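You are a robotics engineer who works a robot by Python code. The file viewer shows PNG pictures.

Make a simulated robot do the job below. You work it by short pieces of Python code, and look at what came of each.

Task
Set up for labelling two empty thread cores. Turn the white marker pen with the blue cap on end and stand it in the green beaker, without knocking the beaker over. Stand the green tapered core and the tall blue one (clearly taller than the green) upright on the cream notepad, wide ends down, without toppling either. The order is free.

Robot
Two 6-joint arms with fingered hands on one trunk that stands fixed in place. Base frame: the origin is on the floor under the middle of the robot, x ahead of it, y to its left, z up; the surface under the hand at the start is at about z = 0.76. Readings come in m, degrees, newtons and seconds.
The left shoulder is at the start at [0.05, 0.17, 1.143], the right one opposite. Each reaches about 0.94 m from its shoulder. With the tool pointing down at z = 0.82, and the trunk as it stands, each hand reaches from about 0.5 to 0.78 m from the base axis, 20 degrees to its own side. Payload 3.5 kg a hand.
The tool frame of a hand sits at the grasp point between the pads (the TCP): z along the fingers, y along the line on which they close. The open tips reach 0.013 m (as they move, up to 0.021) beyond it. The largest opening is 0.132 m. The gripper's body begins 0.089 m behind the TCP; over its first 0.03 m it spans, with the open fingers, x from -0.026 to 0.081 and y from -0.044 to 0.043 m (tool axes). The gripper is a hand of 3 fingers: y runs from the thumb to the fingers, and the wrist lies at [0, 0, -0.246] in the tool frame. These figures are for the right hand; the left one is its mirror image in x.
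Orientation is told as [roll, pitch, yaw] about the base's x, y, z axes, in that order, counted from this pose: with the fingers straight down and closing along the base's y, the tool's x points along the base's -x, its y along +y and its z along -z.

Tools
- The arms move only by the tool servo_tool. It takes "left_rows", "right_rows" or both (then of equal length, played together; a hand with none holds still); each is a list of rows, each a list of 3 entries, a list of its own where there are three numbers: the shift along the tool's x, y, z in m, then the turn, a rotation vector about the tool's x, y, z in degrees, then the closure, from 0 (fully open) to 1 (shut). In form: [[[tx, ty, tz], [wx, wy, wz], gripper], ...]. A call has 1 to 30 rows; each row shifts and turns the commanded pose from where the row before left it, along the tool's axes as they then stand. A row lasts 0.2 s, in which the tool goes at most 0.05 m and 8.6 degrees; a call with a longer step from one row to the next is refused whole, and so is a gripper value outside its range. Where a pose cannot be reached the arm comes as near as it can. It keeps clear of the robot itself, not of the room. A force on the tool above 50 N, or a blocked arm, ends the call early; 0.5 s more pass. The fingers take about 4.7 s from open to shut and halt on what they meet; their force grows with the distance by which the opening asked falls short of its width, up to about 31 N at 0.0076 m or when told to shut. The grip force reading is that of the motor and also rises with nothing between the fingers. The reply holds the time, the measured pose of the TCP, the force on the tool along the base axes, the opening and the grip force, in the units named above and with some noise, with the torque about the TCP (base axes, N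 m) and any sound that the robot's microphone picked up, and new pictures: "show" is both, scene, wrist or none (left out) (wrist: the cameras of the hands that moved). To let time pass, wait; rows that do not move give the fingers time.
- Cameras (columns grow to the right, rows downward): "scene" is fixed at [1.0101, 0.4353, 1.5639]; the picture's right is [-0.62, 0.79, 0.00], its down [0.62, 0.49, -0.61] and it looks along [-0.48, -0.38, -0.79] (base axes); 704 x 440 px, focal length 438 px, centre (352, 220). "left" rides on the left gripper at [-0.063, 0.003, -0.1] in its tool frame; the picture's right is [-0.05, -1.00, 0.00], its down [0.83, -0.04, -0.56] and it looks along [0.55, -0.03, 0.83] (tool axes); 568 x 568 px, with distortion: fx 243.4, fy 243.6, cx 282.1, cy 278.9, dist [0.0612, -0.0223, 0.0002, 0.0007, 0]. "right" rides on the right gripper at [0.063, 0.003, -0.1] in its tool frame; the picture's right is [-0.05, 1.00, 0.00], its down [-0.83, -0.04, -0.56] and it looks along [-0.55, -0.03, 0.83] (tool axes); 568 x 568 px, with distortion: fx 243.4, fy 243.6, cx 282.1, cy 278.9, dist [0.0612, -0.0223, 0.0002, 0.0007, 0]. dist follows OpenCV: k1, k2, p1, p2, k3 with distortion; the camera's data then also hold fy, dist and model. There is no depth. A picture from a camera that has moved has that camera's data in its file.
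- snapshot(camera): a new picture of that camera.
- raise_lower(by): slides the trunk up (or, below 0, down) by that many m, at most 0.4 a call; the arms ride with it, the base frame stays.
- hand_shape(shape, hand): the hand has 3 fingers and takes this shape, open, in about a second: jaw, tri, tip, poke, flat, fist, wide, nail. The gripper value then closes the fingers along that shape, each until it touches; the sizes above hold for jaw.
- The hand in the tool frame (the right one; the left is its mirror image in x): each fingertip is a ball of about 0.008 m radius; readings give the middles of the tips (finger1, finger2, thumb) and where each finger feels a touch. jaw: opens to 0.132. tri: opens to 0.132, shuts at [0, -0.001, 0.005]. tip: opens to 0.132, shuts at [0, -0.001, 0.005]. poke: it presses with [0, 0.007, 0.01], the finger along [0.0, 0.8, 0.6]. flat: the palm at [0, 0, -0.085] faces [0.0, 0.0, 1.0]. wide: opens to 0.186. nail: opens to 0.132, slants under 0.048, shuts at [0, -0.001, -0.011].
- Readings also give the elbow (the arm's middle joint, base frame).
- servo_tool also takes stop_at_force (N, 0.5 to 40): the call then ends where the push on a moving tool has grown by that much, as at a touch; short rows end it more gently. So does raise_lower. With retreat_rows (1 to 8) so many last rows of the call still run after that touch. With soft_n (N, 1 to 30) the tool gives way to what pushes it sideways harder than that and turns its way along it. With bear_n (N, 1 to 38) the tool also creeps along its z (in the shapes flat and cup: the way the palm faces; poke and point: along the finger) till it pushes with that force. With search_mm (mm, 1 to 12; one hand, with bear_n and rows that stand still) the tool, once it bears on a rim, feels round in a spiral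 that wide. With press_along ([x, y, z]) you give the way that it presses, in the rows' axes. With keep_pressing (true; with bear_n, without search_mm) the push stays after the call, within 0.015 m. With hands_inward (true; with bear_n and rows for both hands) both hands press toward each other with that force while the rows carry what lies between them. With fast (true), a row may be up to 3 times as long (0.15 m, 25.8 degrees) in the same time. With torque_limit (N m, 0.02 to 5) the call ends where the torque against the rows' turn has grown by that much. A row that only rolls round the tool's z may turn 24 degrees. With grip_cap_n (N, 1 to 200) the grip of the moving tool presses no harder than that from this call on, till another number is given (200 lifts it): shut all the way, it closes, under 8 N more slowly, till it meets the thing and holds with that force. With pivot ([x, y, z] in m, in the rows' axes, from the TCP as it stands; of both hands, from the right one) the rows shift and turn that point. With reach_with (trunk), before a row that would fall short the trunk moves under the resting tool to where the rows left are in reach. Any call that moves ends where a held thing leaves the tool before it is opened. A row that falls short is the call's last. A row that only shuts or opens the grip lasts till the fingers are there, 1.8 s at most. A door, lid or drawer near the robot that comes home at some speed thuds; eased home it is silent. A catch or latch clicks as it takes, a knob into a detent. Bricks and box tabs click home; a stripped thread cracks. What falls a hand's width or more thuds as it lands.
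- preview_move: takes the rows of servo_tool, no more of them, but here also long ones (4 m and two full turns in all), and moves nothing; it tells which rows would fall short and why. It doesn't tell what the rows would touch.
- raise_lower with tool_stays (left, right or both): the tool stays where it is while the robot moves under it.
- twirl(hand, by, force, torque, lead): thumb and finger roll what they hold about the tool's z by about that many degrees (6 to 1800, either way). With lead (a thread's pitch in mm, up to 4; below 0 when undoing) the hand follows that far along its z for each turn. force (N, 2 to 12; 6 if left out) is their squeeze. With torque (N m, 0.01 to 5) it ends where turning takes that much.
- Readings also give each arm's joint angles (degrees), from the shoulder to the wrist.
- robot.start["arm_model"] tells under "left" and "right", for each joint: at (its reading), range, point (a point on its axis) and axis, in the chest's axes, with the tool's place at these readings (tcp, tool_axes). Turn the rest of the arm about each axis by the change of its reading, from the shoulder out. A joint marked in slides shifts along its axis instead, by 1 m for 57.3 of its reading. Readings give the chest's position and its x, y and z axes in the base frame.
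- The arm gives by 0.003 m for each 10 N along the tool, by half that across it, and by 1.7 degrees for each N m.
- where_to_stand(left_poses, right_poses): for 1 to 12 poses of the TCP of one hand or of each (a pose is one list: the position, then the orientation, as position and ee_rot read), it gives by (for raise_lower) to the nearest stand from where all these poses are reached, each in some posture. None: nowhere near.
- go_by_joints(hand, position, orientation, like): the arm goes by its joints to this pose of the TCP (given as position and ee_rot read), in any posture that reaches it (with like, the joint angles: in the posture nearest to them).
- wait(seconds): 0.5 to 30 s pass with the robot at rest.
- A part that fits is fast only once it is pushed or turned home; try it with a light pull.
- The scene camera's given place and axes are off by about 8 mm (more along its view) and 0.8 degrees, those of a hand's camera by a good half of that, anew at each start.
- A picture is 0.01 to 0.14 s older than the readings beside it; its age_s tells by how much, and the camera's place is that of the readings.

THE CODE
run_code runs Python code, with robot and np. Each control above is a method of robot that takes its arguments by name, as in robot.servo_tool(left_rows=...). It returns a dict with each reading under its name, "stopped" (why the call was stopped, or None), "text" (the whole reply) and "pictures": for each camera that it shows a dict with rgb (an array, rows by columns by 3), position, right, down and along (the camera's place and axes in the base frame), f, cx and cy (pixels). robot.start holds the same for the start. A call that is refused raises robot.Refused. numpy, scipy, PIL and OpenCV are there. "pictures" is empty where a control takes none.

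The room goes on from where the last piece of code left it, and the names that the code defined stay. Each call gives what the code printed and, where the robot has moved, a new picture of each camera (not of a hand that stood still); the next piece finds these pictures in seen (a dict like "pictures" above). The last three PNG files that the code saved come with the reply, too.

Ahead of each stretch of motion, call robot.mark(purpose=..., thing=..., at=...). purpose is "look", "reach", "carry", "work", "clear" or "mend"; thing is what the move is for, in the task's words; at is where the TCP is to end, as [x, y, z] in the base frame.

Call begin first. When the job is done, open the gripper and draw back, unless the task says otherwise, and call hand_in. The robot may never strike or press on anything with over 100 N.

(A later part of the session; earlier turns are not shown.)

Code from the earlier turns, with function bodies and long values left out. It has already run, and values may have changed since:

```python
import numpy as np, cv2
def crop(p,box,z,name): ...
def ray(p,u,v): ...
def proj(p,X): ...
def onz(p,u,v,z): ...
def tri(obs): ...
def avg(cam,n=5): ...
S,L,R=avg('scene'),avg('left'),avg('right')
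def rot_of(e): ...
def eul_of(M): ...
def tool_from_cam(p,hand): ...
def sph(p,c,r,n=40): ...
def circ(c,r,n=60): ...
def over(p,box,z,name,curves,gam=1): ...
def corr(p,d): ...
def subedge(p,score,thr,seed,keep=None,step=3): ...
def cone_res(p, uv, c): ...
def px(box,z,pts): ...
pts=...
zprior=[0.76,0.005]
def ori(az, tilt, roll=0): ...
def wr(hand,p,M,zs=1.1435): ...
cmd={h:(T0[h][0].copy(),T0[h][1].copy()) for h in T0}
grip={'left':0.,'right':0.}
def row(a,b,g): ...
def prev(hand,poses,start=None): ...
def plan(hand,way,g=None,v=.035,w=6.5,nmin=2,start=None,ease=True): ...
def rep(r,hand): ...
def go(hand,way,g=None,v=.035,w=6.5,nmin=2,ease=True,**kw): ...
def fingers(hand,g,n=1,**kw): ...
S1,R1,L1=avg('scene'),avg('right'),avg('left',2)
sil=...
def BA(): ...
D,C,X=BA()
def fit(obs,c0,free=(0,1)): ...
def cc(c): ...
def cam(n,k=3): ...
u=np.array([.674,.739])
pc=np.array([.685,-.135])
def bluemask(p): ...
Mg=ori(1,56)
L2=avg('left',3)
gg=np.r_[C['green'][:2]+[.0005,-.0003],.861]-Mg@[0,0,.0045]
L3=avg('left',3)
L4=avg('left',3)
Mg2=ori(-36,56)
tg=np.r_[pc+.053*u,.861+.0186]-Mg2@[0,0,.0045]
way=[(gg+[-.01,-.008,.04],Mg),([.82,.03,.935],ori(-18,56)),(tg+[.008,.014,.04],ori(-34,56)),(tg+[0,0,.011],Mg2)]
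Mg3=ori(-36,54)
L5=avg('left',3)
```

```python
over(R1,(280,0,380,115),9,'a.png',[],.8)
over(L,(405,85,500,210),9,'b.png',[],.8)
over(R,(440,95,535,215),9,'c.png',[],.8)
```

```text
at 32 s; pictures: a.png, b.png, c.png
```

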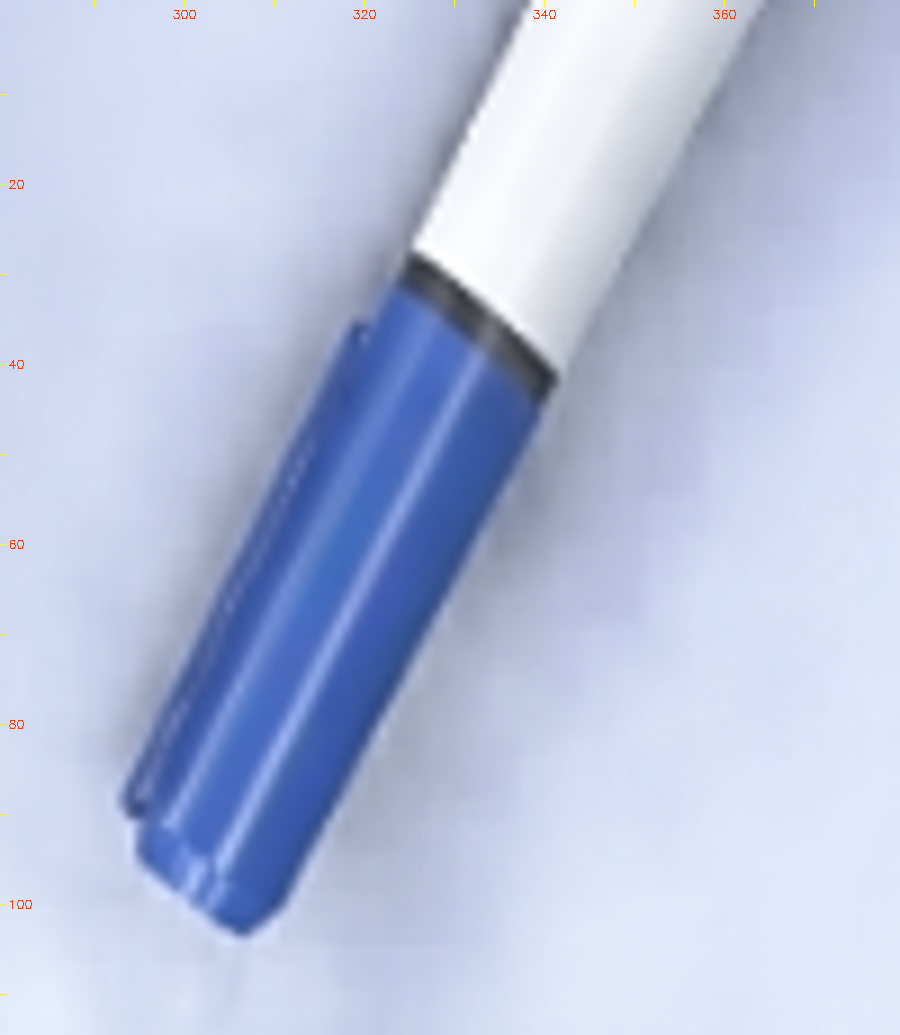

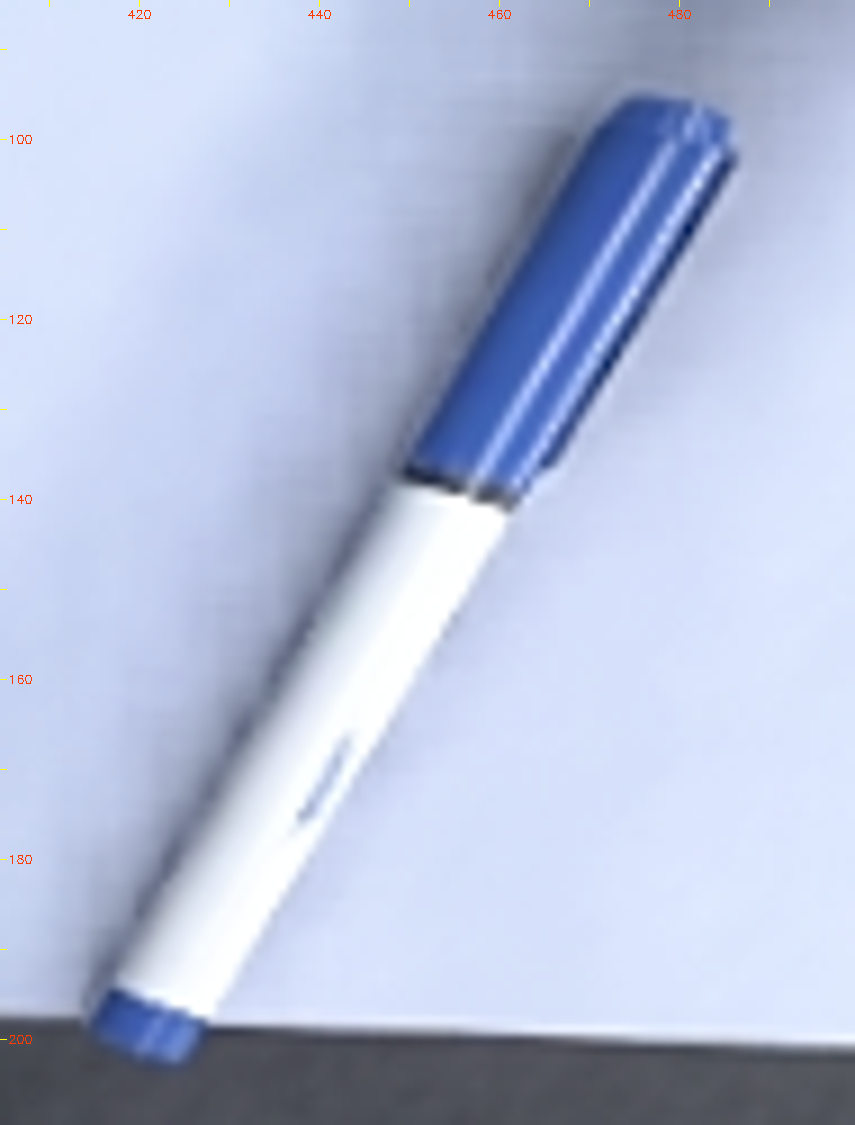

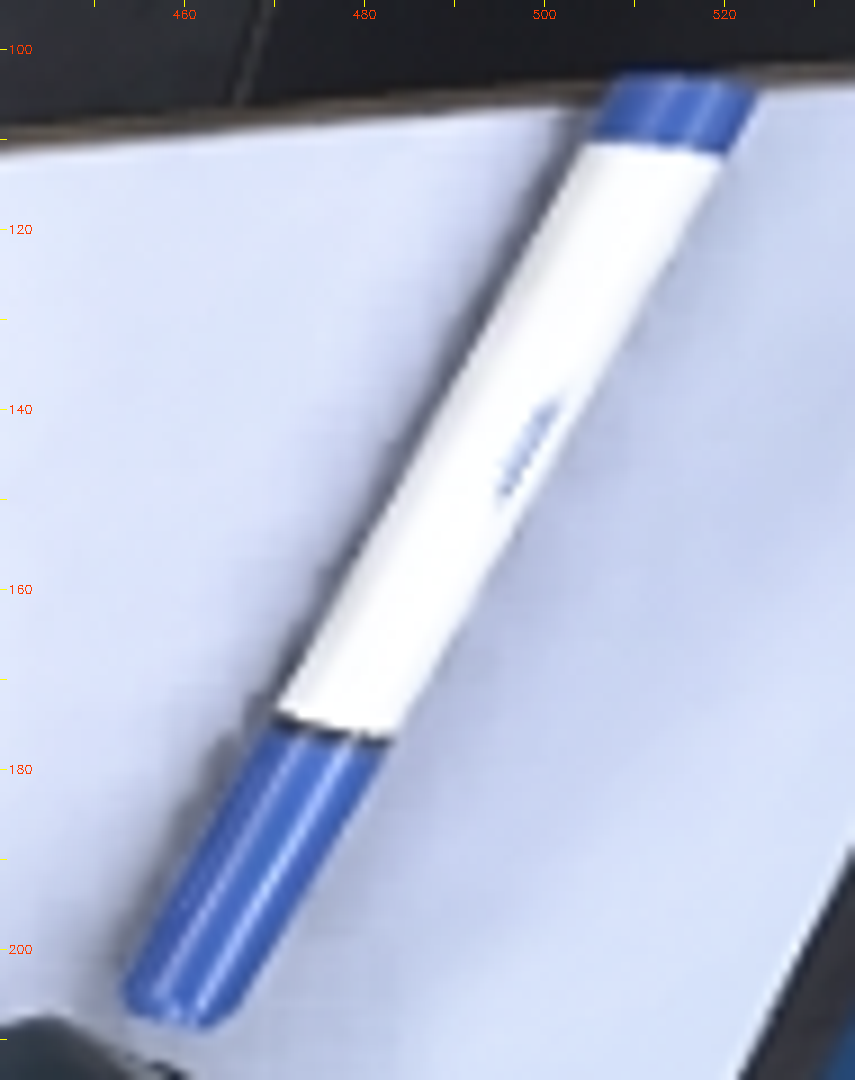

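```python
cS,cL,cR,cR1=corr(S,D['scene']),corr(L,D['left']),corr(R,D['right']),corr(R1,D['right'])
zp=.7668
print('capend',onz(cR1,300.5,99.8,zp),onz(cL,480,96,zp),'tail',onz(cR,515.5,103.5,zp),onz(cL,419.5,200.8,zp))
print('dia',np.linalg.norm(onz(cR1,325,27.5,zp)-onz(cR1,341.8,41,zp)),np.linalg.norm(onz(cL,448.8,137.5,zp)-onz(cL,461.7,141,zp)))
def handpts(half):
    out=[]
    ch=np.array([[half+.007,.005,.008],[half+.020,-.015,.0095],[half*.7+.034,-.046,.011],[.025,-.091,.013]])
    for x,sg in ((.012,1),(-.012,1),(0,-1)):
        for a,b in zip(ch,ch[1:]):
            for t in np.linspace(0,1,8):
                q=a+(b-a)*t;out.append([x,sg*q[0]-.001,q[1],q[2]+.001])
    for y in (-.02,0,.02):
        for z in (-.115,-.14): out.append([0,y,z,.03])
    return np.array(out)
def wall_d(Pw):
    rr=np.hypot(Pw[:,0],Pw[:,1]);q=np.stack([rr,Pw[:,2]],1);a=np.array([.0337,0]);b=np.array([.0449,.131])
    t=np.clip((q-a)@(b-a)/((b-a)@(b-a)),0,1);return np.linalg.norm(q-a-t[:,None]*(b-a),axis=1)-.0014
H=handpts(.015)
for al in (0,10,15,20):
  for be in (0,10,15,20,25):
    M=ori(0,90-al-be);ax=np.array([np.sin(np.radians(be)),0,np.cos(np.radians(be))]);best=None
    for x in np.arange(-.03,.035,.002):
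        for z in np.arange(.165,.1,-.001):
            c=np.array([x,0,z]);Pw=c-M@[0,0,.005]+H[:,:3]@M.T
            pen=c+np.outer(np.linspace(-.110,.022,12),ax)
            if (wall_d(Pw)-H[:,3]).min()<.003 or wall_d(pen).min()<.0085+.002 or abs(pen[0,0])>.03: break
            gap=pen[0,2]-.0085*ax[0]-.005
            if best is None or gap<best[0]: best=(gap,x,z)
    print(al,be,np.array(best))
```

```text
capend [0.6635 0.1064 0.7668] [0.663  0.1045 0.7668] tail [0.5287 0.1324 0.7668] [0.5286 0.1317 0.7668]
dia 0.017262604871868592 0.02005138517605046
0 0 [ 0.043 -0.024  0.158]
0 10 [0.0372 0.022  0.152 ]
0 15 [0.0355 0.022  0.149 ]
0 20 [0.0347 0.024  0.146 ]
0 25 [0.0357 0.022  0.144 ]
10 0 [0.037 0.022 0.152]
10 10 [0.0312 0.024  0.146 ]
10 15 [0.0305 0.02   0.144 ]
10 20 [0.0307 0.018  0.142 ]
10 25 [0.0317 0.022  0.14  ]
15 0 [0.034 0.022 0.149]
15 10 [0.0292 0.02   0.144 ]
15 15 [0.0285 0.018  0.142 ]
15 20 [0.0287 0.018  0.14  ]
15 25 [0.0297 0.022  0.138 ]
20 0 [0.031 0.024 0.146]
20 10 [0.0272 0.018  0.142 ]
20 15 [0.0265 0.018  0.14  ]
20 20 [0.0267 0.018  0.138 ]
20 25 [0.0277 0.022  0.136 ]
at 32 s; pictures: none, as the robot has not moved
```

```python
t,M=cmd['left'];back=t-.07*M[:,2]
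robot.mark(purpose='clear',thing='green tapered core',at=back.tolist())
r=fingers('left',.6,1)
r=go('left',[(back,M)],v=.03)
pe=np.array([.6633,.1055,.7668]);pt=np.array([.5287,.132,.7668]);pd_=(pe-pt)/np.linalg.norm(pe-pt)
Mp=ori(-11.1,-10);gp=pe-.021*pd_+[0,0,.002]-Mp@[0,0,.005]
robot.mark(purpose='reach',thing='white marker pen with the blue cap',at=gp.tolist())
r=go('left',[([.652,.04,.905],ori(-22,22)),(gp-.045*Mp[:,2],Mp)],g=.68,v=.03,w=7)
L6=avg('left',3)
def line(a,b,n=30): return a+np.outer(np.linspace(0,1,n),b-a)
sd=np.cross([0,0,1],pd_)*.0086
over(corr(L6,D['left']),(180,150,400,460),4,'a.png',[line(pe+sd,pt+sd),line(pe-sd,pt-sd),line(pe-sd,pe+sd,8),line(pt-sd,pt+sd,6)])
print(tool_from_cam(L6,'left')[0])
```

```text
time: 33.6
left_position: [0.7166, -0.0948, 0.8822]
left_ee_rot: [0.0, -53.9, -36.1]
left_ft_force: [-0.3, -0.2, 0.3]
left_mean force: [0.12, -0.05, 0.19]
left_moment: [-0.04, 0.02, -0.06]
left_grip_width: 0.0524
left_finger_force: 0.1
left_shape: jaw
left_fingertips: [[-0.0118, 0.0345, 0.0046], [0.0112, 0.0342, 0.0051], [0.0004, -0.0356, 0.0044]]
left_joint angles: [-16.3, 77.7, 0.0, 6.8, 33.6, -29.7, 48.0]
left_elbow: [0.4638, 0.0494, 1.049]
left joints allow a turn about the tool's z of: [220.0, -120.0]
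chest position: [0.0005, 0.0002, 1.1425]
5 rows; aim [ 0.6708 -0.0615  0.9234] [  0.1 -53.9 -36.2] stopped None
time: 35.1
left_position: [0.6703, -0.0607, 0.9218]
left_ee_rot: [0.0, -53.9, -36.1]
left_ft_force: [-0.8, -0.4, 0.3]
left_moment: [0.01, 0.01, -0.03]
left_grip_width: 0.0527
left_finger_force: 0.1
left_shape: jaw
left_fingertips: [[-0.0118, 0.0345, 0.0046], [0.0112, 0.0342, 0.0051], [0.0004, -0.0356, 0.0044]]
left_joint angles: [-13.8, 81.0, 0.0, 3.4, 33.4, -33.8, 47.8]
left_elbow: [0.4129, 0.0815, 1.0846]
left joints allow a turn about the tool's z of: [220.0, -120.0]
chest position: [0.0004, 0.0002, 1.1425]
12 rows; aim [0.6512 0.1079 0.818 ] [  0.   10.  -11.1] stopped None
time: 38.0
left_position: [0.6513, 0.108, 0.8164]
left_ee_rot: [-0.2, 9.8, -11.0]
left_ft_force: [0.8, 0.4, 1.4]
left_moment: [0.03, -0.03, 0.01]
left_grip_width: 0.042
left_finger_force: 0.0
left_shape: jaw
left_fingertips: [[-0.012, 0.0294, 0.0057], [0.0125, 0.0288, 0.0043], [-0.0002, -0.0298, 0.0036]]
left_joint angles: [-6.2, 82.6, 0.0, 13.2, -0.6, -92.5, 85.2]
left_elbow: [0.5944, 0.1128, 1.0706]
left joints allow a turn about the tool's z of: [250.0, -80.0]
chest position: [0.0006, 0.0003, 1.1425]
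[0.6512 0.1079 0.8177]
at 38 s; pictures: scene, left, a.png
```

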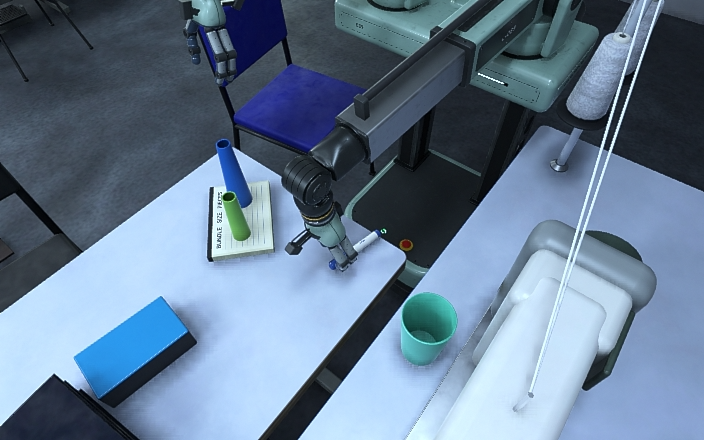

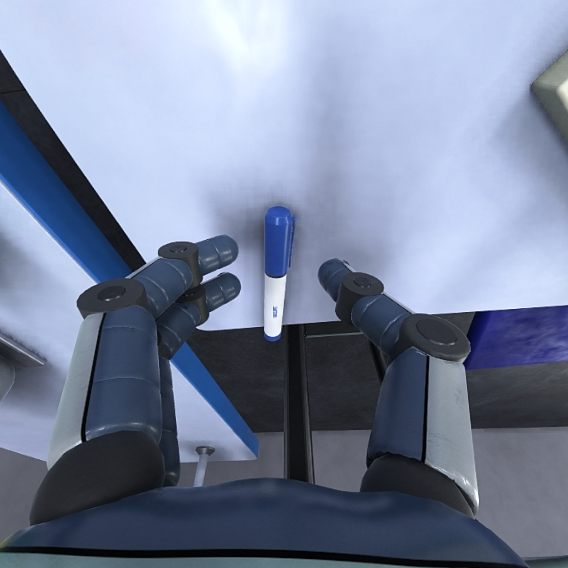

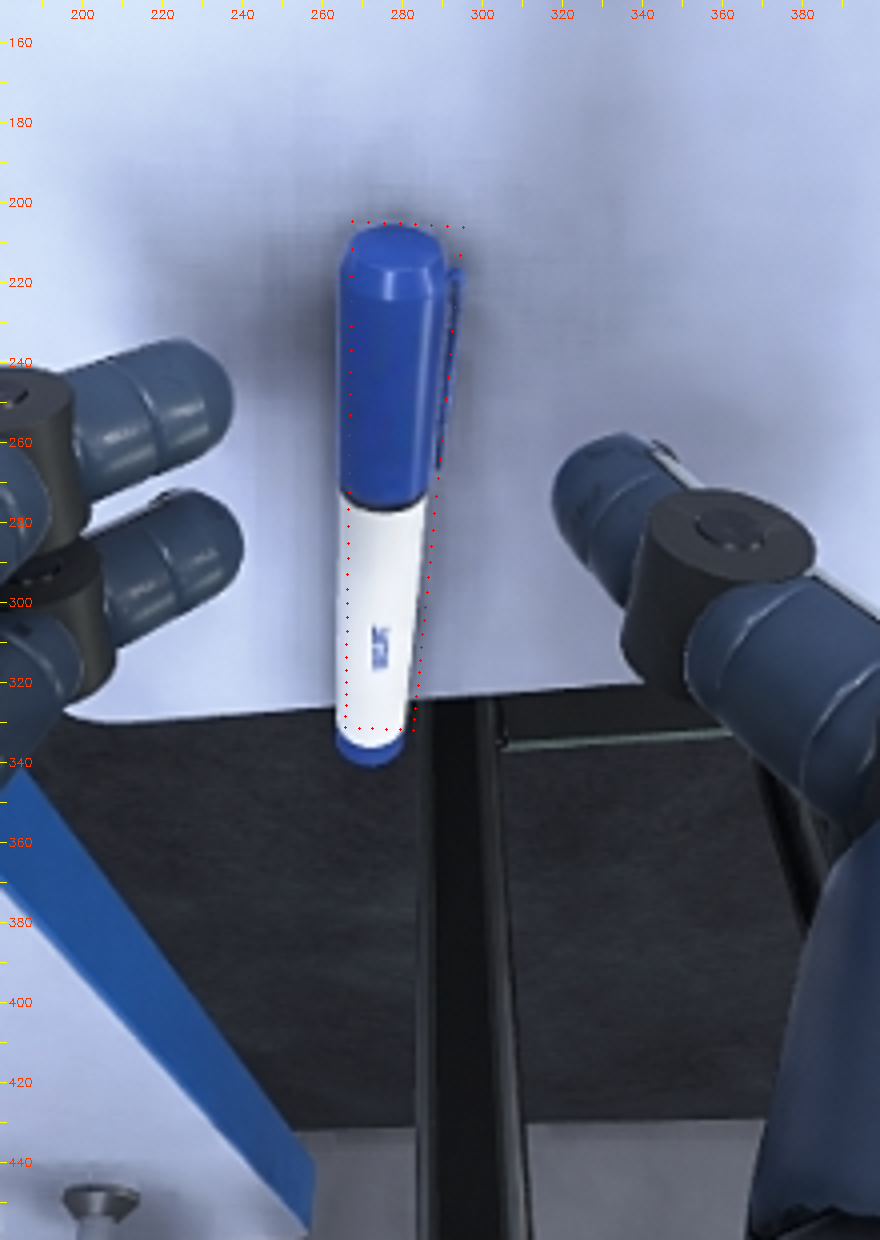

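```python
p=corr(L6,D['left']);pe=onz(p,277.5,211,zp);pt=onz(p,271.7,334,zp);pd_=(pe-pt)/np.linalg.norm(pe-pt)
az=np.degrees(np.arctan2(pd_[1],pd_[0]));print(pe,pt,np.linalg.norm(pe-pt),az)
Mp=ori(az,-10);gp=pe-.021*pd_+[0,0,.002]-Mp@[0,.001,.005]
robot.mark(purpose='reach',thing='white marker pen with the blue cap',at=gp.tolist())
r1,ps=plan('left',[(gp+[0,0,.007],Mp)],v=.012,ease=False,g=.72)
r2,ps=plan('left',[(gp+[0,0,-.007],Mp)],v=.0016,ease=False,start=ps[-1],g=.72)
r=robot.servo_tool(left_rows=r1+r2,stop_at_force=2);rep(r,'left');grip['left']=.72
cmd['left']=(np.array(r['left_position']),rot_of(r['left_ee_rot']))
L7=avg('left',3);sd=np.cross([0,0,1],pd_)*.0086
over(corr(L7,D['left']),(180,150,400,400),4,'a.png',[line(pe+sd,pt+sd),line(pe-sd,pt-sd),line(pe-sd,pe+sd,8),line(pt-sd,pt+sd,6)])
print(gp,tool_from_cam(L7,'left')[0])
```

```text
[0.66   0.1085 0.7668] [0.5252 0.1354 0.7668] 0.13749827619568475 -11.275625524906417
time: 40.9
left_position: [0.6387, 0.1106, 0.7773]
left_ee_rot: [-0.1, 9.8, -11.0]
left_ft_force: [0.3, -0.5, 1.1]
left_moment: [0.05, 0.02, 0.02]
left_grip_width: 0.0372
left_finger_force: 0.0
left_shape: jaw
left_fingertips: [[-0.0119, 0.0262, 0.0047], [0.0118, 0.0262, 0.0047], [-0.0003, -0.0294, 0.0036]]
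left_touch: [[-0.0164, 0.0265, 0.0138], -, -]
left_joint angles: [-6.0, 79.1, 0.0, 12.9, -0.7, -88.9, 85.0]
left_elbow: [0.5826, 0.1118, 1.0394]
left joints allow a turn about the tool's z of: [250.0, -80.0]
chest position: [0.0004, 0.0003, 1.1425]
stopped in row 8 (left hand): the force on the tool changed by as much as was asked; the commanded pose now lies on the row's line, as far along as the tool got
[0.6401 0.1115 0.7737] [0.6404 0.1117 0.7789]
at 41 s; pictures: scene, left, a.png
```

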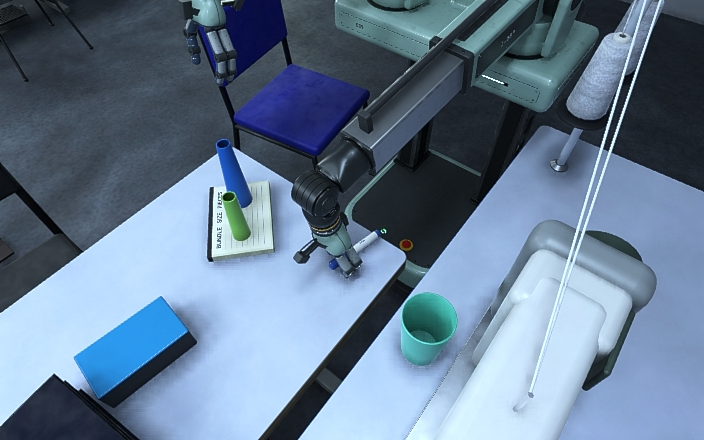

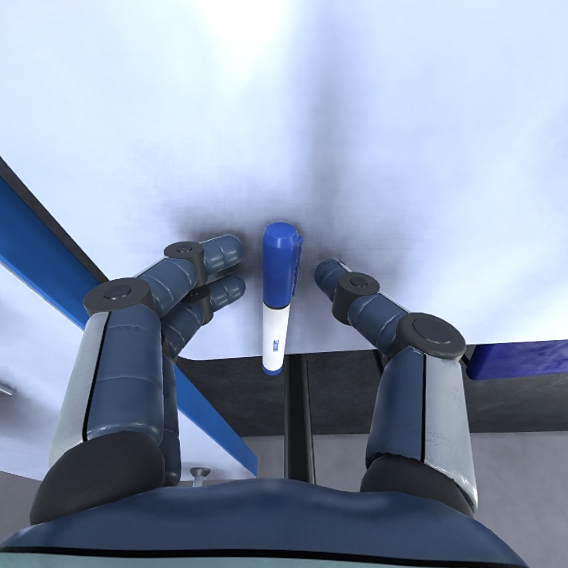

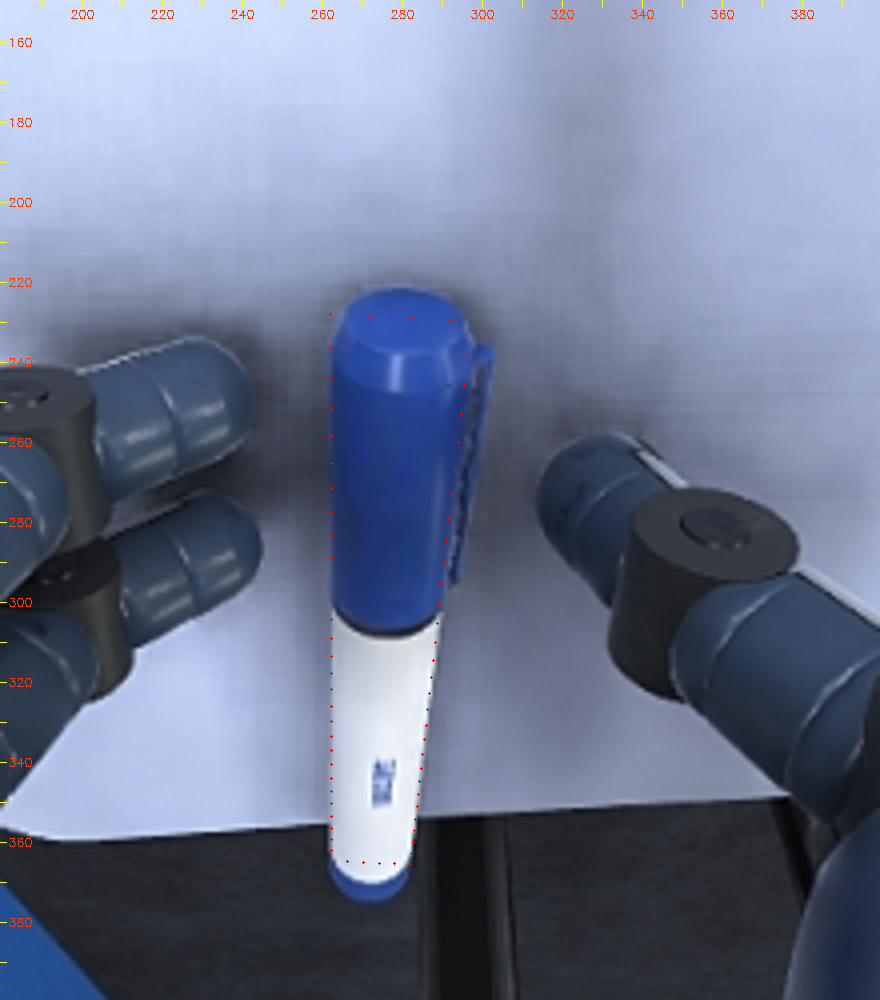

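```python
r=fingers('left',1.0,2,grip_cap_n=8)
L8=avg('left',3)
over(corr(L8,D['left']),(180,150,400,400),4,'a.png',[line(pe+sd,pt+sd),line(pe-sd,pt-sd),line(pe-sd,pe+sd,8),line(pt-sd,pt+sd,6)])
print(tool_from_cam(L8,'left')[0])
```

```text
time: 42.6
left_position: [0.638, 0.1118, 0.7769]
left_ee_rot: [-0.2, 9.8, -11.0]
left_ft_force: [-0.9, -0.4, 0.5]
left_mean force: [-0.03, 0.45, 1.37]
left_moment: [0.04, 0.01, -0.03]
left_grip_width: 0.017
left_finger_force: 7.8
left_shape: jaw
left_fingertips: [[-0.012, 0.0158, 0.0047], [0.0123, 0.0152, 0.0043], [-0.0005, -0.016, 0.0037]]
left_touch: [[-0.0123, 0.0101, 0.0052], [0.0106, 0.0081, 0.0065], [-0.0004, -0.01, 0.005]]
left_joint angles: [-5.9, 79.0, 0.0, 12.9, -0.7, -88.9, 84.9]
left_elbow: [0.5833, 0.1148, 1.0384]
left joints allow a turn about the tool's z of: [250.0, -80.0]
chest position: [0.0005, 0.0003, 1.1425]
[0.6399 0.1108 0.7782]
at 43 s; pictures: scene, left, a.png
```

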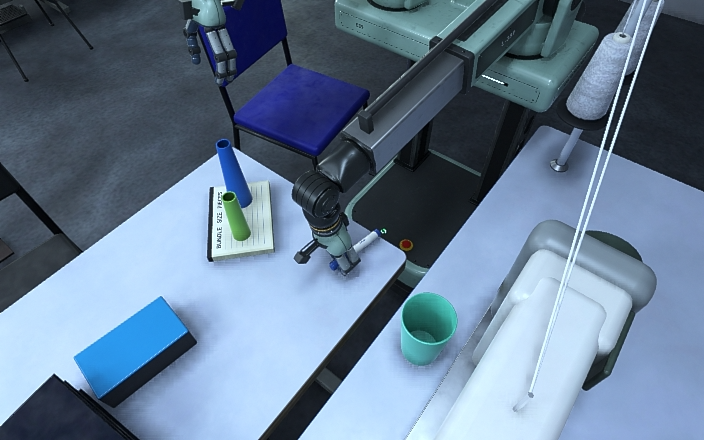

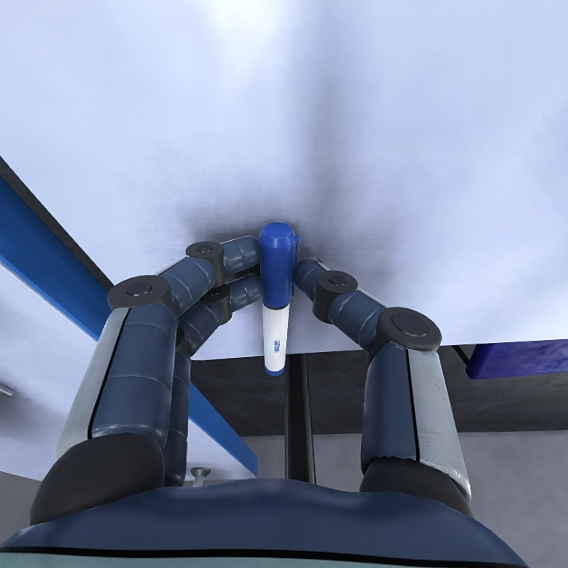

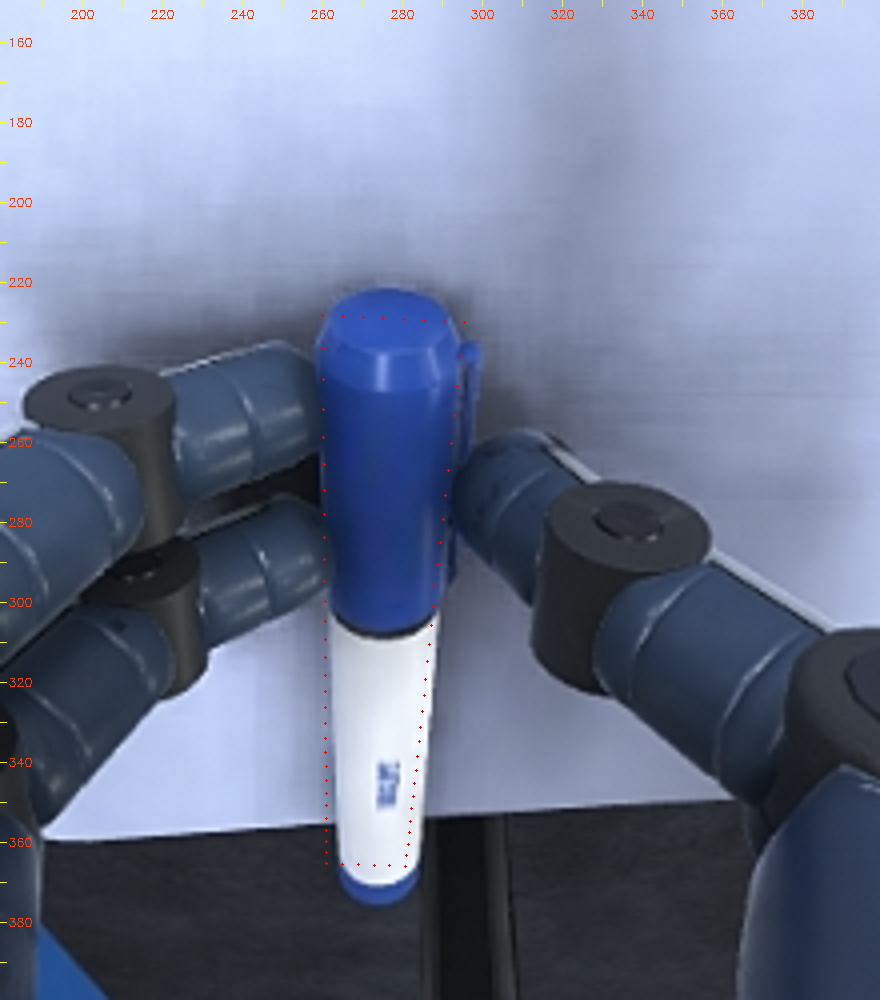

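```python
bk=C['beaker'][:2];azb=30;db=np.array([np.cos(np.radians(azb)),np.sin(np.radians(azb))])
robot.mark(purpose='carry',thing='white marker pen with the blue cap',at=[*(bk+.015*db),.908])
t,M=cmd['left']
r=go('left',[(t+[.003,0,.04],M)],v=.011)
L9=avg('left',3);crop(L9,(180,150,400,400),4,'a.png')
```

```text
6 rows; aim [0.6417 0.1106 0.8173] [ -0.1   9.8 -11. ] stopped None
time: 44.2
left_position: [0.6434, 0.1121, 0.8173]
left_ee_rot: [-0.2, 9.7, -11.0]
left_ft_force: [0.0, 0.1, -0.3]
left_moment: [0.0, -0.01, 0.03]
left_grip_width: 0.0167
left_finger_force: 8.1
left_shape: jaw
left_fingertips: [[-0.012, 0.0158, 0.0047], [0.0123, 0.0152, 0.0043], [-0.0005, -0.016, 0.0037]]
left_touch: [[-0.0115, 0.0096, 0.0048], [0.0112, 0.0095, 0.0065], [-0.0002, -0.0097, 0.0045]]
left_joint angles: [-5.9, 82.6, 0.0, 12.8, -0.7, -92.4, 84.9]
left_elbow: [0.5874, 0.1138, 1.0725]
left joints allow a turn about the tool's z of: [250.0, -80.0]
chest position: [0.0006, 0.0003, 1.1425]
at 44 s; pictures: scene, left, a.png
```

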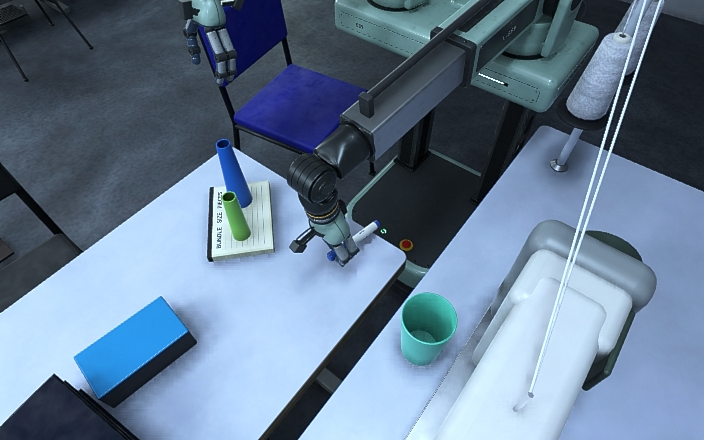

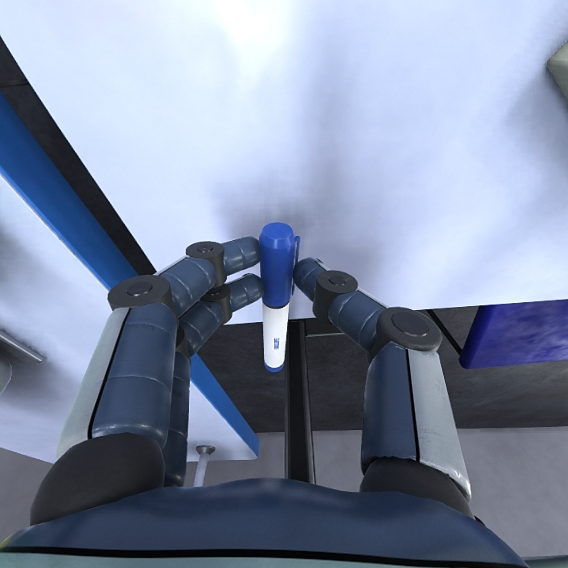

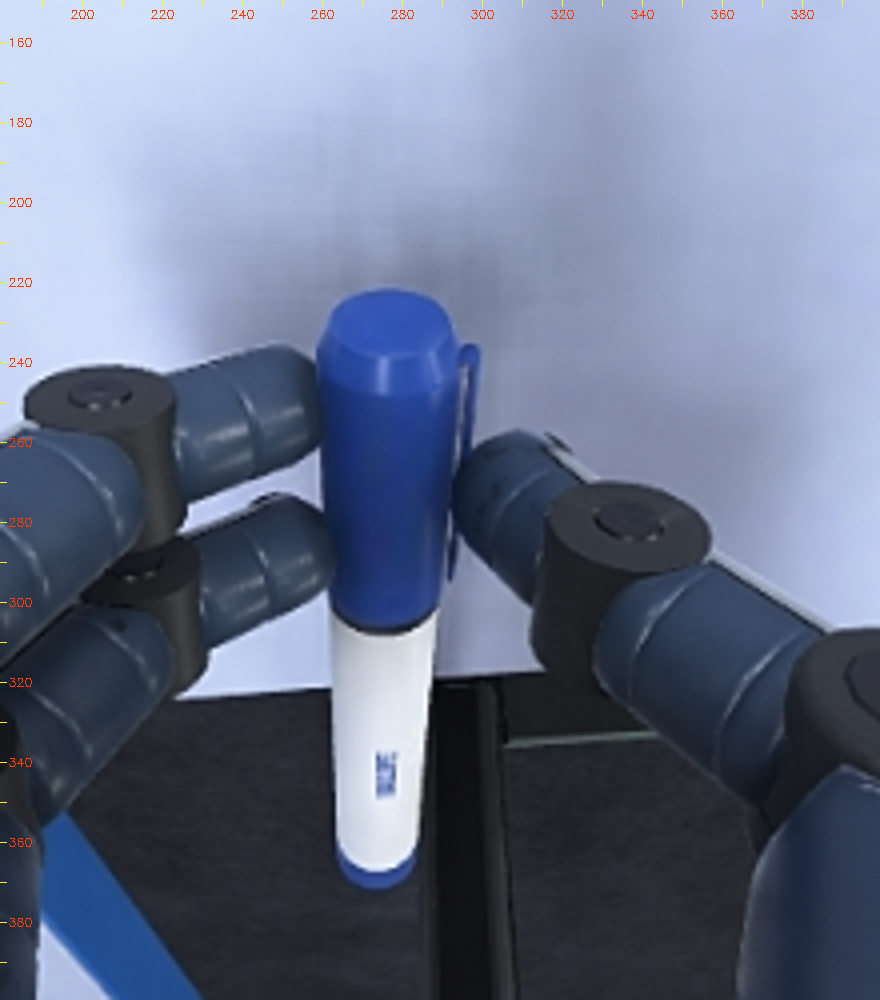

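```python
print('machine edge',[onz(cS,a,b,z) for a,b in ((470,383),(440,432),(505,318)) for z in (.95,1.02)])
Mk=ori(azb,63);top=np.r_[bk+.018*db,1.032]
way=[([.67,.125,.90],ori(-5,18)),([.712,.21,1.012],ori(12,52)),(top,Mk)]
rows,ps=plan('left',way,v=.028,w=6)
tail=np.array([.114,0,.008+.024])
for t,M in ps:
    q=t+M@tail;print(t,q,round(np.linalg.norm(q[:2]-bk),3),wr('left',t,M)['reach'])
pv=robot.preview_move(left_rows=rows)['text'];print(pv)
```

```text
machine edge [array([0.7667, 0.4495, 0.95  ]), array([0.7944, 0.4481, 1.02  ]), array([0.8446, 0.449 , 0.95  ]), array([0.8633, 0.4477, 1.02  ]), array([0.6506, 0.4446, 0.95  ]), array([0.6915, 0.4438, 1.02  ])]
[0.6435 0.1107 0.8228] [0.5283 0.1325 0.8067] 0.268 0.634
[0.6472 0.1114 0.8339] [0.5331 0.1317 0.8098] 0.265 0.619
[0.6528 0.1135 0.8506] [0.5413 0.1313 0.8149] 0.261 0.598
[0.6585 0.1168 0.8673] [0.5507 0.1316 0.8207] 0.256 0.579
[0.6643 0.1208 0.884 ] [0.5611 0.1324 0.8273] 0.249 0.56
[0.6703 0.1252 0.9008] [0.5724 0.1337 0.8347] 0.242 0.544
[0.6773 0.1317 0.9193] [0.586  0.1368 0.844 ] 0.233 0.528
[0.6855 0.1413 0.9395] [0.6022 0.143  0.8553] 0.221 0.514
[0.6939 0.1534 0.96  ] [0.6198 0.1519 0.8677] 0.206 0.501
[0.7017 0.1677 0.9793] [0.6372 0.1634 0.8801] 0.19 0.49
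[0.7078 0.1835 0.9957] [0.6525 0.1769 0.8912] 0.173 0.481
[0.7114 0.2004 1.0078] [0.664  0.192  0.8996] 0.156 0.474
[0.712  0.2183 1.0146] [0.6705 0.2083 0.9042] 0.139 0.469
[0.7119 0.2397 1.0201] [0.6758 0.2286 0.9079] 0.118 0.466
[0.7114 0.2646 1.0249] [0.6805 0.2529 0.9112] 0.093 0.464
[0.7105 0.2924 1.0286] [0.6841 0.2806 0.9138] 0.065 0.464
[0.7087 0.3226 1.0311] [0.686  0.3108 0.9155] 0.035 0.466
[0.707  0.3437 1.0319] [0.6861 0.3321 0.9159] 0.014 0.469
[0.7059 0.3546 1.032 ] [0.6858 0.3429 0.9159] 0.005 0.471
every row is in reach
left fingertips at the last pose, as now bent (base frame): [[0.709, 0.375, 1.04], [0.7, 0.368, 1.018], [0.72, 0.344, 1.029]]
at 44 s; pictures: scene
```

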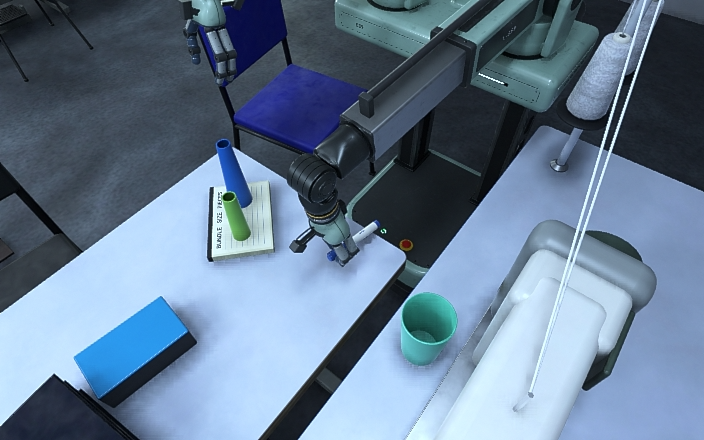

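```python
r=go('left',way,v=.028,w=6)
L10=avg('left',3);S10=avg('scene',3)
over(corr(L10,D['left']),(180,200,400,430),4,'a.png',cc(C['beaker']))
t,M=tool_from_cam(L10,'left');print(t)
over(corr(S10,D['scene']),(380,240,520,380),7,'b.png',cc(C['beaker'])+[line(t+M@tail,t+M@[-.021,0,.004],10)])
```

```text
19 rows; aim [0.7059 0.3546 1.032 ] [ -0. -63.  30.] stopped None
time: 48.6
left_position: [0.7103, 0.3589, 1.0338]
left_ee_rot: [0.2, -63.0, 29.7]
left_ft_force: [0.0, 0.0, -0.3]
left_moment: [0.01, -0.01, 0.02]
left_grip_width: 0.017
left_finger_force: 7.9
left_shape: jaw
left_fingertips: [[-0.012, 0.0158, 0.0047], [0.0123, 0.0152, 0.0043], [-0.0005, -0.016, 0.0037]]
left_touch: [[-0.012, 0.0101, 0.0057], [0.0115, 0.0086, 0.0063], [0.0006, -0.0092, 0.0053]]
left_joint angles: [9.6, 90.4, 0.0, 3.2, -33.8, -33.6, 128.6]
left_elbow: [0.4198, 0.2321, 1.1469]
left joints allow a turn about the tool's z of: [300.0, -40.0]
chest position: [0.0004, 0.0005, 1.1425]
[0.7106 0.3558 1.0341]
at 49 s; pictures: scene, left, a.png, b.png
```

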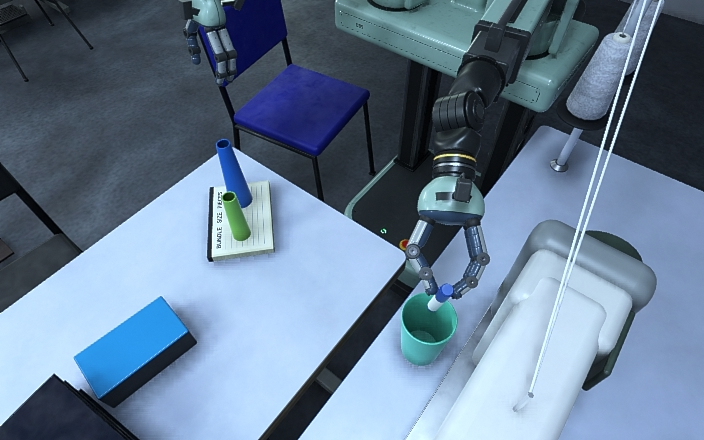

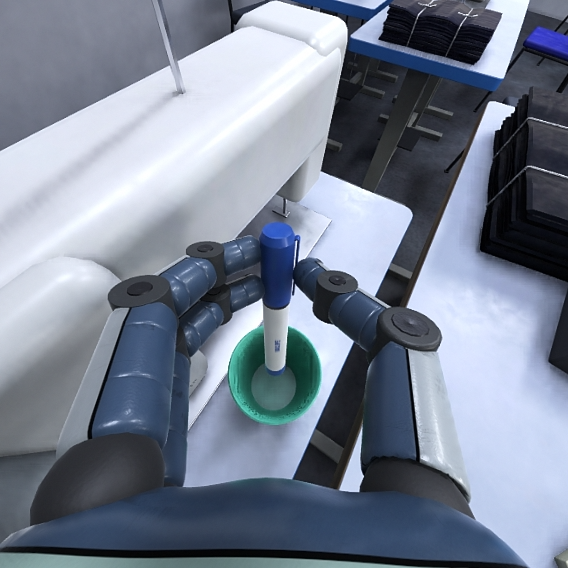

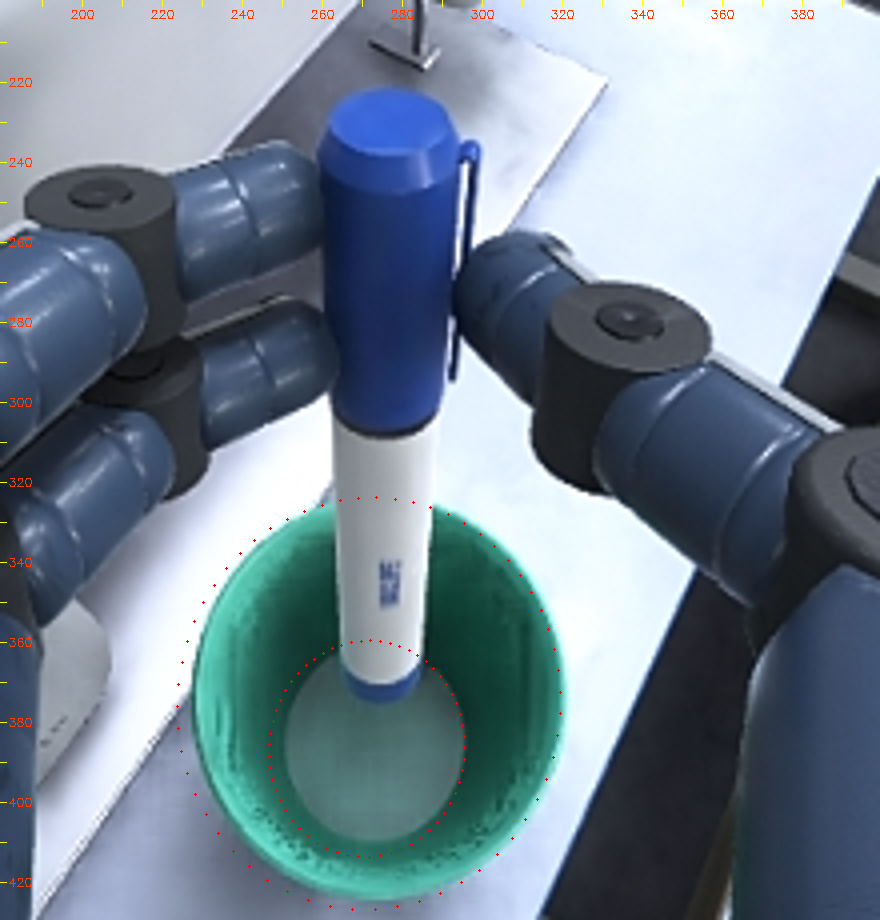

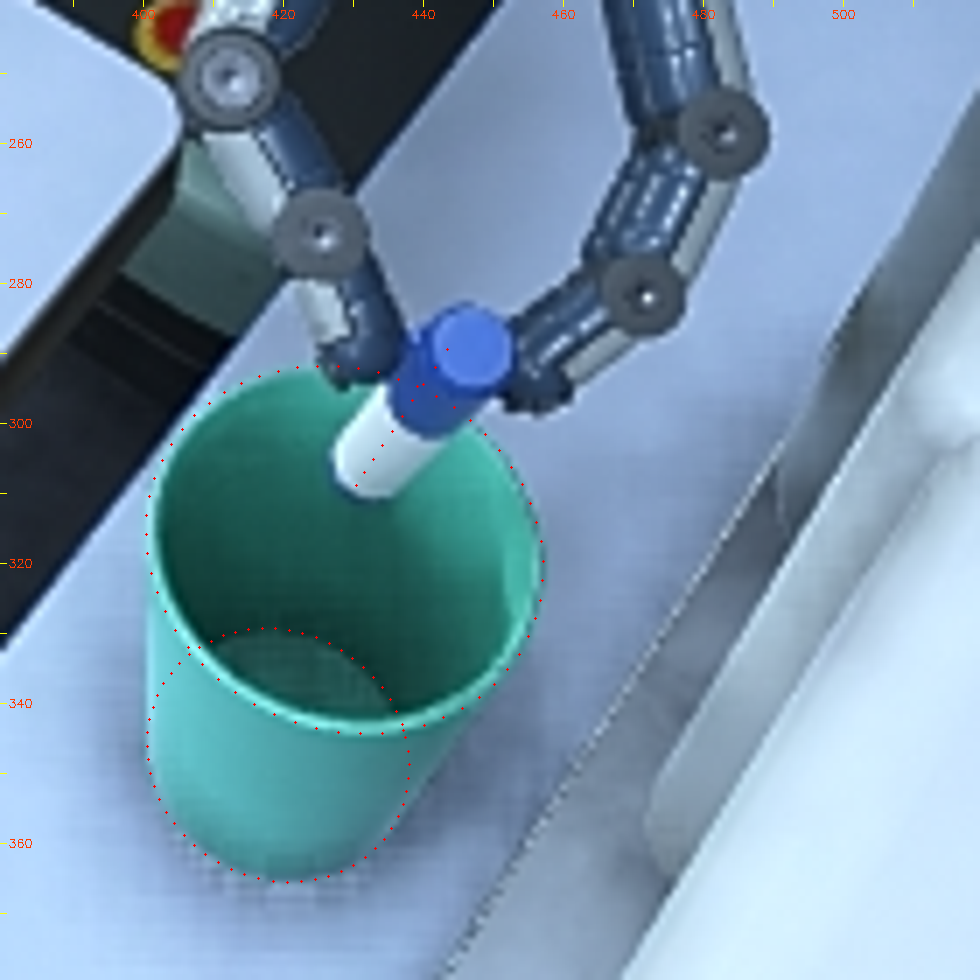

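```python
sil+=[('rim',L10,px((180,200),4,[(194,690),(210,610),(255,545),(320,507),(440,506),(505,550),(550,620),(566,700),(548,785),(495,858),(430,892),(370,900),(300,882),(235,825),(203,760)])),
('floor',L10,px((180,200),4,[(286,745),(298,695),(325,665),(440,675),(465,740),(450,795),(410,832),(370,841),(325,825),(295,790)]))]
pts['pe']=[(L6,277.5,211),(L7,279.3,229.2),(R1,300.5,99.8)]
sil+=[('green',L2,px((180,130),4,[(324,305),(345,257),(410,234),(470,255),(497,305),(480,470),(463,610),(440,648),(390,664),(345,648),(324,600),(323,450)])),
('green',L3,px((180,130),4,[(275,485),(310,408),(402,374),(490,408),(528,490),(500,630),(468,770),(440,818),(382,834),(325,812),(298,755),(286,620)]))]
t10=tool_from_cam(L10,'left')
zprior[:]=[.7605,.002]
D,C,X=BA()
p=corr(L10,D['left']);q=corr(S10,D['scene']);t,M=t10
for n,(a,b) in dict(fDIP=((472,281.7),(204.5,247.5)),fPIP=((482.8,258.3),(139,288.5)),tDIP=((425.5,273),(336.7,279.3)),tPIP=((412.3,250.7),(411,322)),cap=((447,288.8),(277.5,230)),tail=((433,305),(274.2,366))).items():
    x,e=tri([(q,*a),(p,*b)]);print(n,M.T@(x-t),e)
    o,d=ray(q,*a);o=M.T@(o-t);d=M.T@d;xx={'f':-.021,'t':-.01,'c':-.021}[n[0]] if n!='tail' else .114
    print('   scene only',o+d*(xx-o[0])/d[0])
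```

```text
rms 0.596003947685601 max 2.9090444075690414 91 [-0.0005  0.0002  0.7605  0.7601  0.0179] [0.0011 0.0024 0.0015 0.0008 0.0007 0.001  0.0002 0.0003 0.0008 0.0006
 0.0009 0.0002 0.0002 0.0006 0.0007 0.0022 0.0006 0.0002 0.0003 0.0007
 0.0006]
scene [ 0.0033  0.0023  0.0038 -0.0051 -0.0011  0.0094]
left [ 0.0013 -0.0022 -0.008  -0.0012 -0.003   0.0043]
right [-0.0011  0.0061 -0.0042 -0.0098 -0.0073  0.0016]
blue [0.712  0.1056 0.7605 0.1761 0.0264 0.0142]
blue2 [0.7561 0.1641 0.7605 0.1761 0.0264 0.0142]
green [0.9331 0.1835 0.7605 0.1265 0.0196 0.014 ]
beaker [0.6916 0.3448 0.7601 0.131  0.0349 0.0459]
rim [0.6916 0.3448 0.891  0.     0.0459 0.0459]
floor [0.6916 0.3448 0.7651 0.     0.0319 0.0319]
capjoin [0.6149 0.1149 0.771 ]
tailjoin [0.5369 0.1314 0.7695]
logo [0.5745 0.1224 0.7785]
pb [ 0.7051 -0.0178  0.7779]
pc [ 0.808  -0.1103  0.7787]
pd [ 0.6718 -0.2593  0.7784]
pa [ 0.5717 -0.1647  0.7784]
estop [0.1995 0.043  0.2541]
btn [ 0.1939 -0.0604  0.2426]
bx1 [ 0.9281 -0.0875  0.8176]
bx2 [0.9411 0.009  0.8174]
bx3 [ 1.0936 -0.1104  0.8178]
bx4 [ 1.1065 -0.0142  0.8179]
pe [0.6631 0.1082 0.7698]
fDIP [-0.0205  0.0342 -0.01  ] [0.0008, 0.0008]
   scene only [-0.021   0.0349 -0.0101]
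fPIP [-0.0211  0.0458 -0.0418] [0.0005, 0.0005]
   scene only [-0.021   0.0464 -0.042 ]
tDIP [-0.0102 -0.0248 -0.0152] [0.0003, 0.0003]
   scene only [-0.01   -0.0245 -0.0151]
tPIP [-0.0119 -0.045  -0.0426] [0.0001, 0.0001]
   scene only [-0.01   -0.0448 -0.0428]
cap [-0.0248  0.0028  0.0028] [0.0006, 0.0006]
   scene only [-0.021   0.0039  0.0028]
tail [0.1056 0.0012 0.0253] [0.0007, 0.0007]
   scene only [0.114  0.0027 0.0253]
at 49 s; pictures: none, as the robot has not moved
```

```python
def handsurf(o):
    out=[];a=np.linspace(0,2*np.pi,16,endpoint=False)
    for x,sg,ch in ((.012,1,[[.016+o,.005,.008],[.033+o*.9,-.011,.008],[.045+o*.5,-.042,.009],[.025,-.091,.011]]),(-.012,1,[[.016+o,.005,.008],[.033+o*.9,-.011,.008],[.045+o*.5,-.042,.009],[.025,-.091,.011]]),(0,-1,[[.016+o,.004,.0085],[.027+o*.9,-.015,.009],[.046+o*.5,-.043,.01],[.025,-.091,.012]])):
        ch=np.array(ch)
        for u_,v_ in zip(ch,ch[1:]):
            for t in np.linspace(0,1,8):
                q=u_+(v_-u_)*t;out.append([x,sg*q[0],q[1],q[2]])
        for q in ch[1:]:
            for dx in (-1,0,1):
                for b in a: out.append([x+dx*q[2]*1.1,sg*q[0]+q[2]*np.cos(b),q[1]+q[2]*np.sin(b),0])
        for dx in (-.005,.005): out.append([x+dx,sg*ch[0,0],.0145,0])
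    for y in (-.02,0,.02):
        for z in (-.112,-.14): out.append([0,y,z,.03])
    return np.array(out)
H=handsurf(.0055);tail=np.array([.113,0,.027]);head=np.array([-.022,0,.003])
for tl in (70,66,63,60,57,54):
    M=ori(0,tl);best=None
    for x in np.arange(-.01,.03,.002):
      for y in (0,-.002,-.004,-.006):
        for z in np.arange(.165,.1,-.001):
            c=np.array([x,y,z]);pen=c+line(tail,head,12)@M.T
            if (wall_d(c+H[:,:3]@M.T)-H[:,3]).min()<.004 or wall_d(pen).min()<.0085+.004: break
            gap=pen[0,2]-.0085*np.sin(np.radians(80-tl))-.005
            if best is None or gap<best[0]: best=(gap,x,y,z,pen[0,0])
    print(tl,np.array(best))
```

```text
70 [ 0.0271  0.018  -0.006   0.149   0.0047]
66 [ 0.0267  0.016  -0.006   0.148  -0.0053]
63 [ 0.0266  0.016  -0.006   0.147  -0.0112]
60 [ 0.0267  0.018  -0.006   0.146  -0.0151]
57 [ 0.0272  0.018  -0.006   0.145  -0.0209]
54 [ 0.032   0.022  -0.004   0.148  -0.0226]
at 49 s; pictures: none, as the robot has not moved
```

```python
bk=C['beaker'][:2];yb=np.array([-db[1],db[0]])
cmd['left']=(np.array([.7106,.3565,1.0333]),cmd['left'][1])
end=np.r_[bk+.016*db-.005*yb,.9065]
robot.mark(purpose='carry',thing='white marker pen with the blue cap',at=end.tolist())
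r=go('left',[(end+[0,0,.018],Mk)],v=.022)
L11=avg('left',3);S11=avg('scene',3);t,M=tool_from_cam(L11,'left');print(t,end)
over(corr(L11,D['left']),(140,170,420,430),3,'a.png',cc(C['beaker']))
over(corr(S11,D['scene']),(380,250,490,380),7,'b.png',cc(C['beaker']))
```

```text
7 rows; aim [0.7079 0.3485 0.9245] [  0. -63.  30.] stopped None
time: 50.5
left_position: [0.7057, 0.3491, 0.9242]
left_ee_rot: [0.3, -63.0, 29.6]
left_ft_force: [0.3, -0.1, 0.2]
left_moment: [0.0, -0.01, 0.0]
left_grip_width: 0.017
left_finger_force: 8.2
left_shape: jaw
left_fingertips: [[-0.012, 0.0158, 0.0047], [0.0123, 0.0152, 0.0043], [-0.0005, -0.016, 0.0037]]
left_touch: [[-0.013, 0.0105, 0.0046], [0.0105, 0.0089, 0.0065], [-0.0002, -0.0109, 0.0045]]
left_joint angles: [8.5, 77.2, 0.0, 3.5, -51.4, -24.5, 148.7]
left_elbow: [0.4202, 0.2246, 1.0579]
left joints allow a turn about the tool's z of: [320.0, -20.0]
chest position: [0.0005, 0.0005, 1.1425]
[0.7052 0.3476 0.926 ] [0.7079 0.3485 0.9065]
at 51 s; pictures: scene, left, a.png, b.png
```

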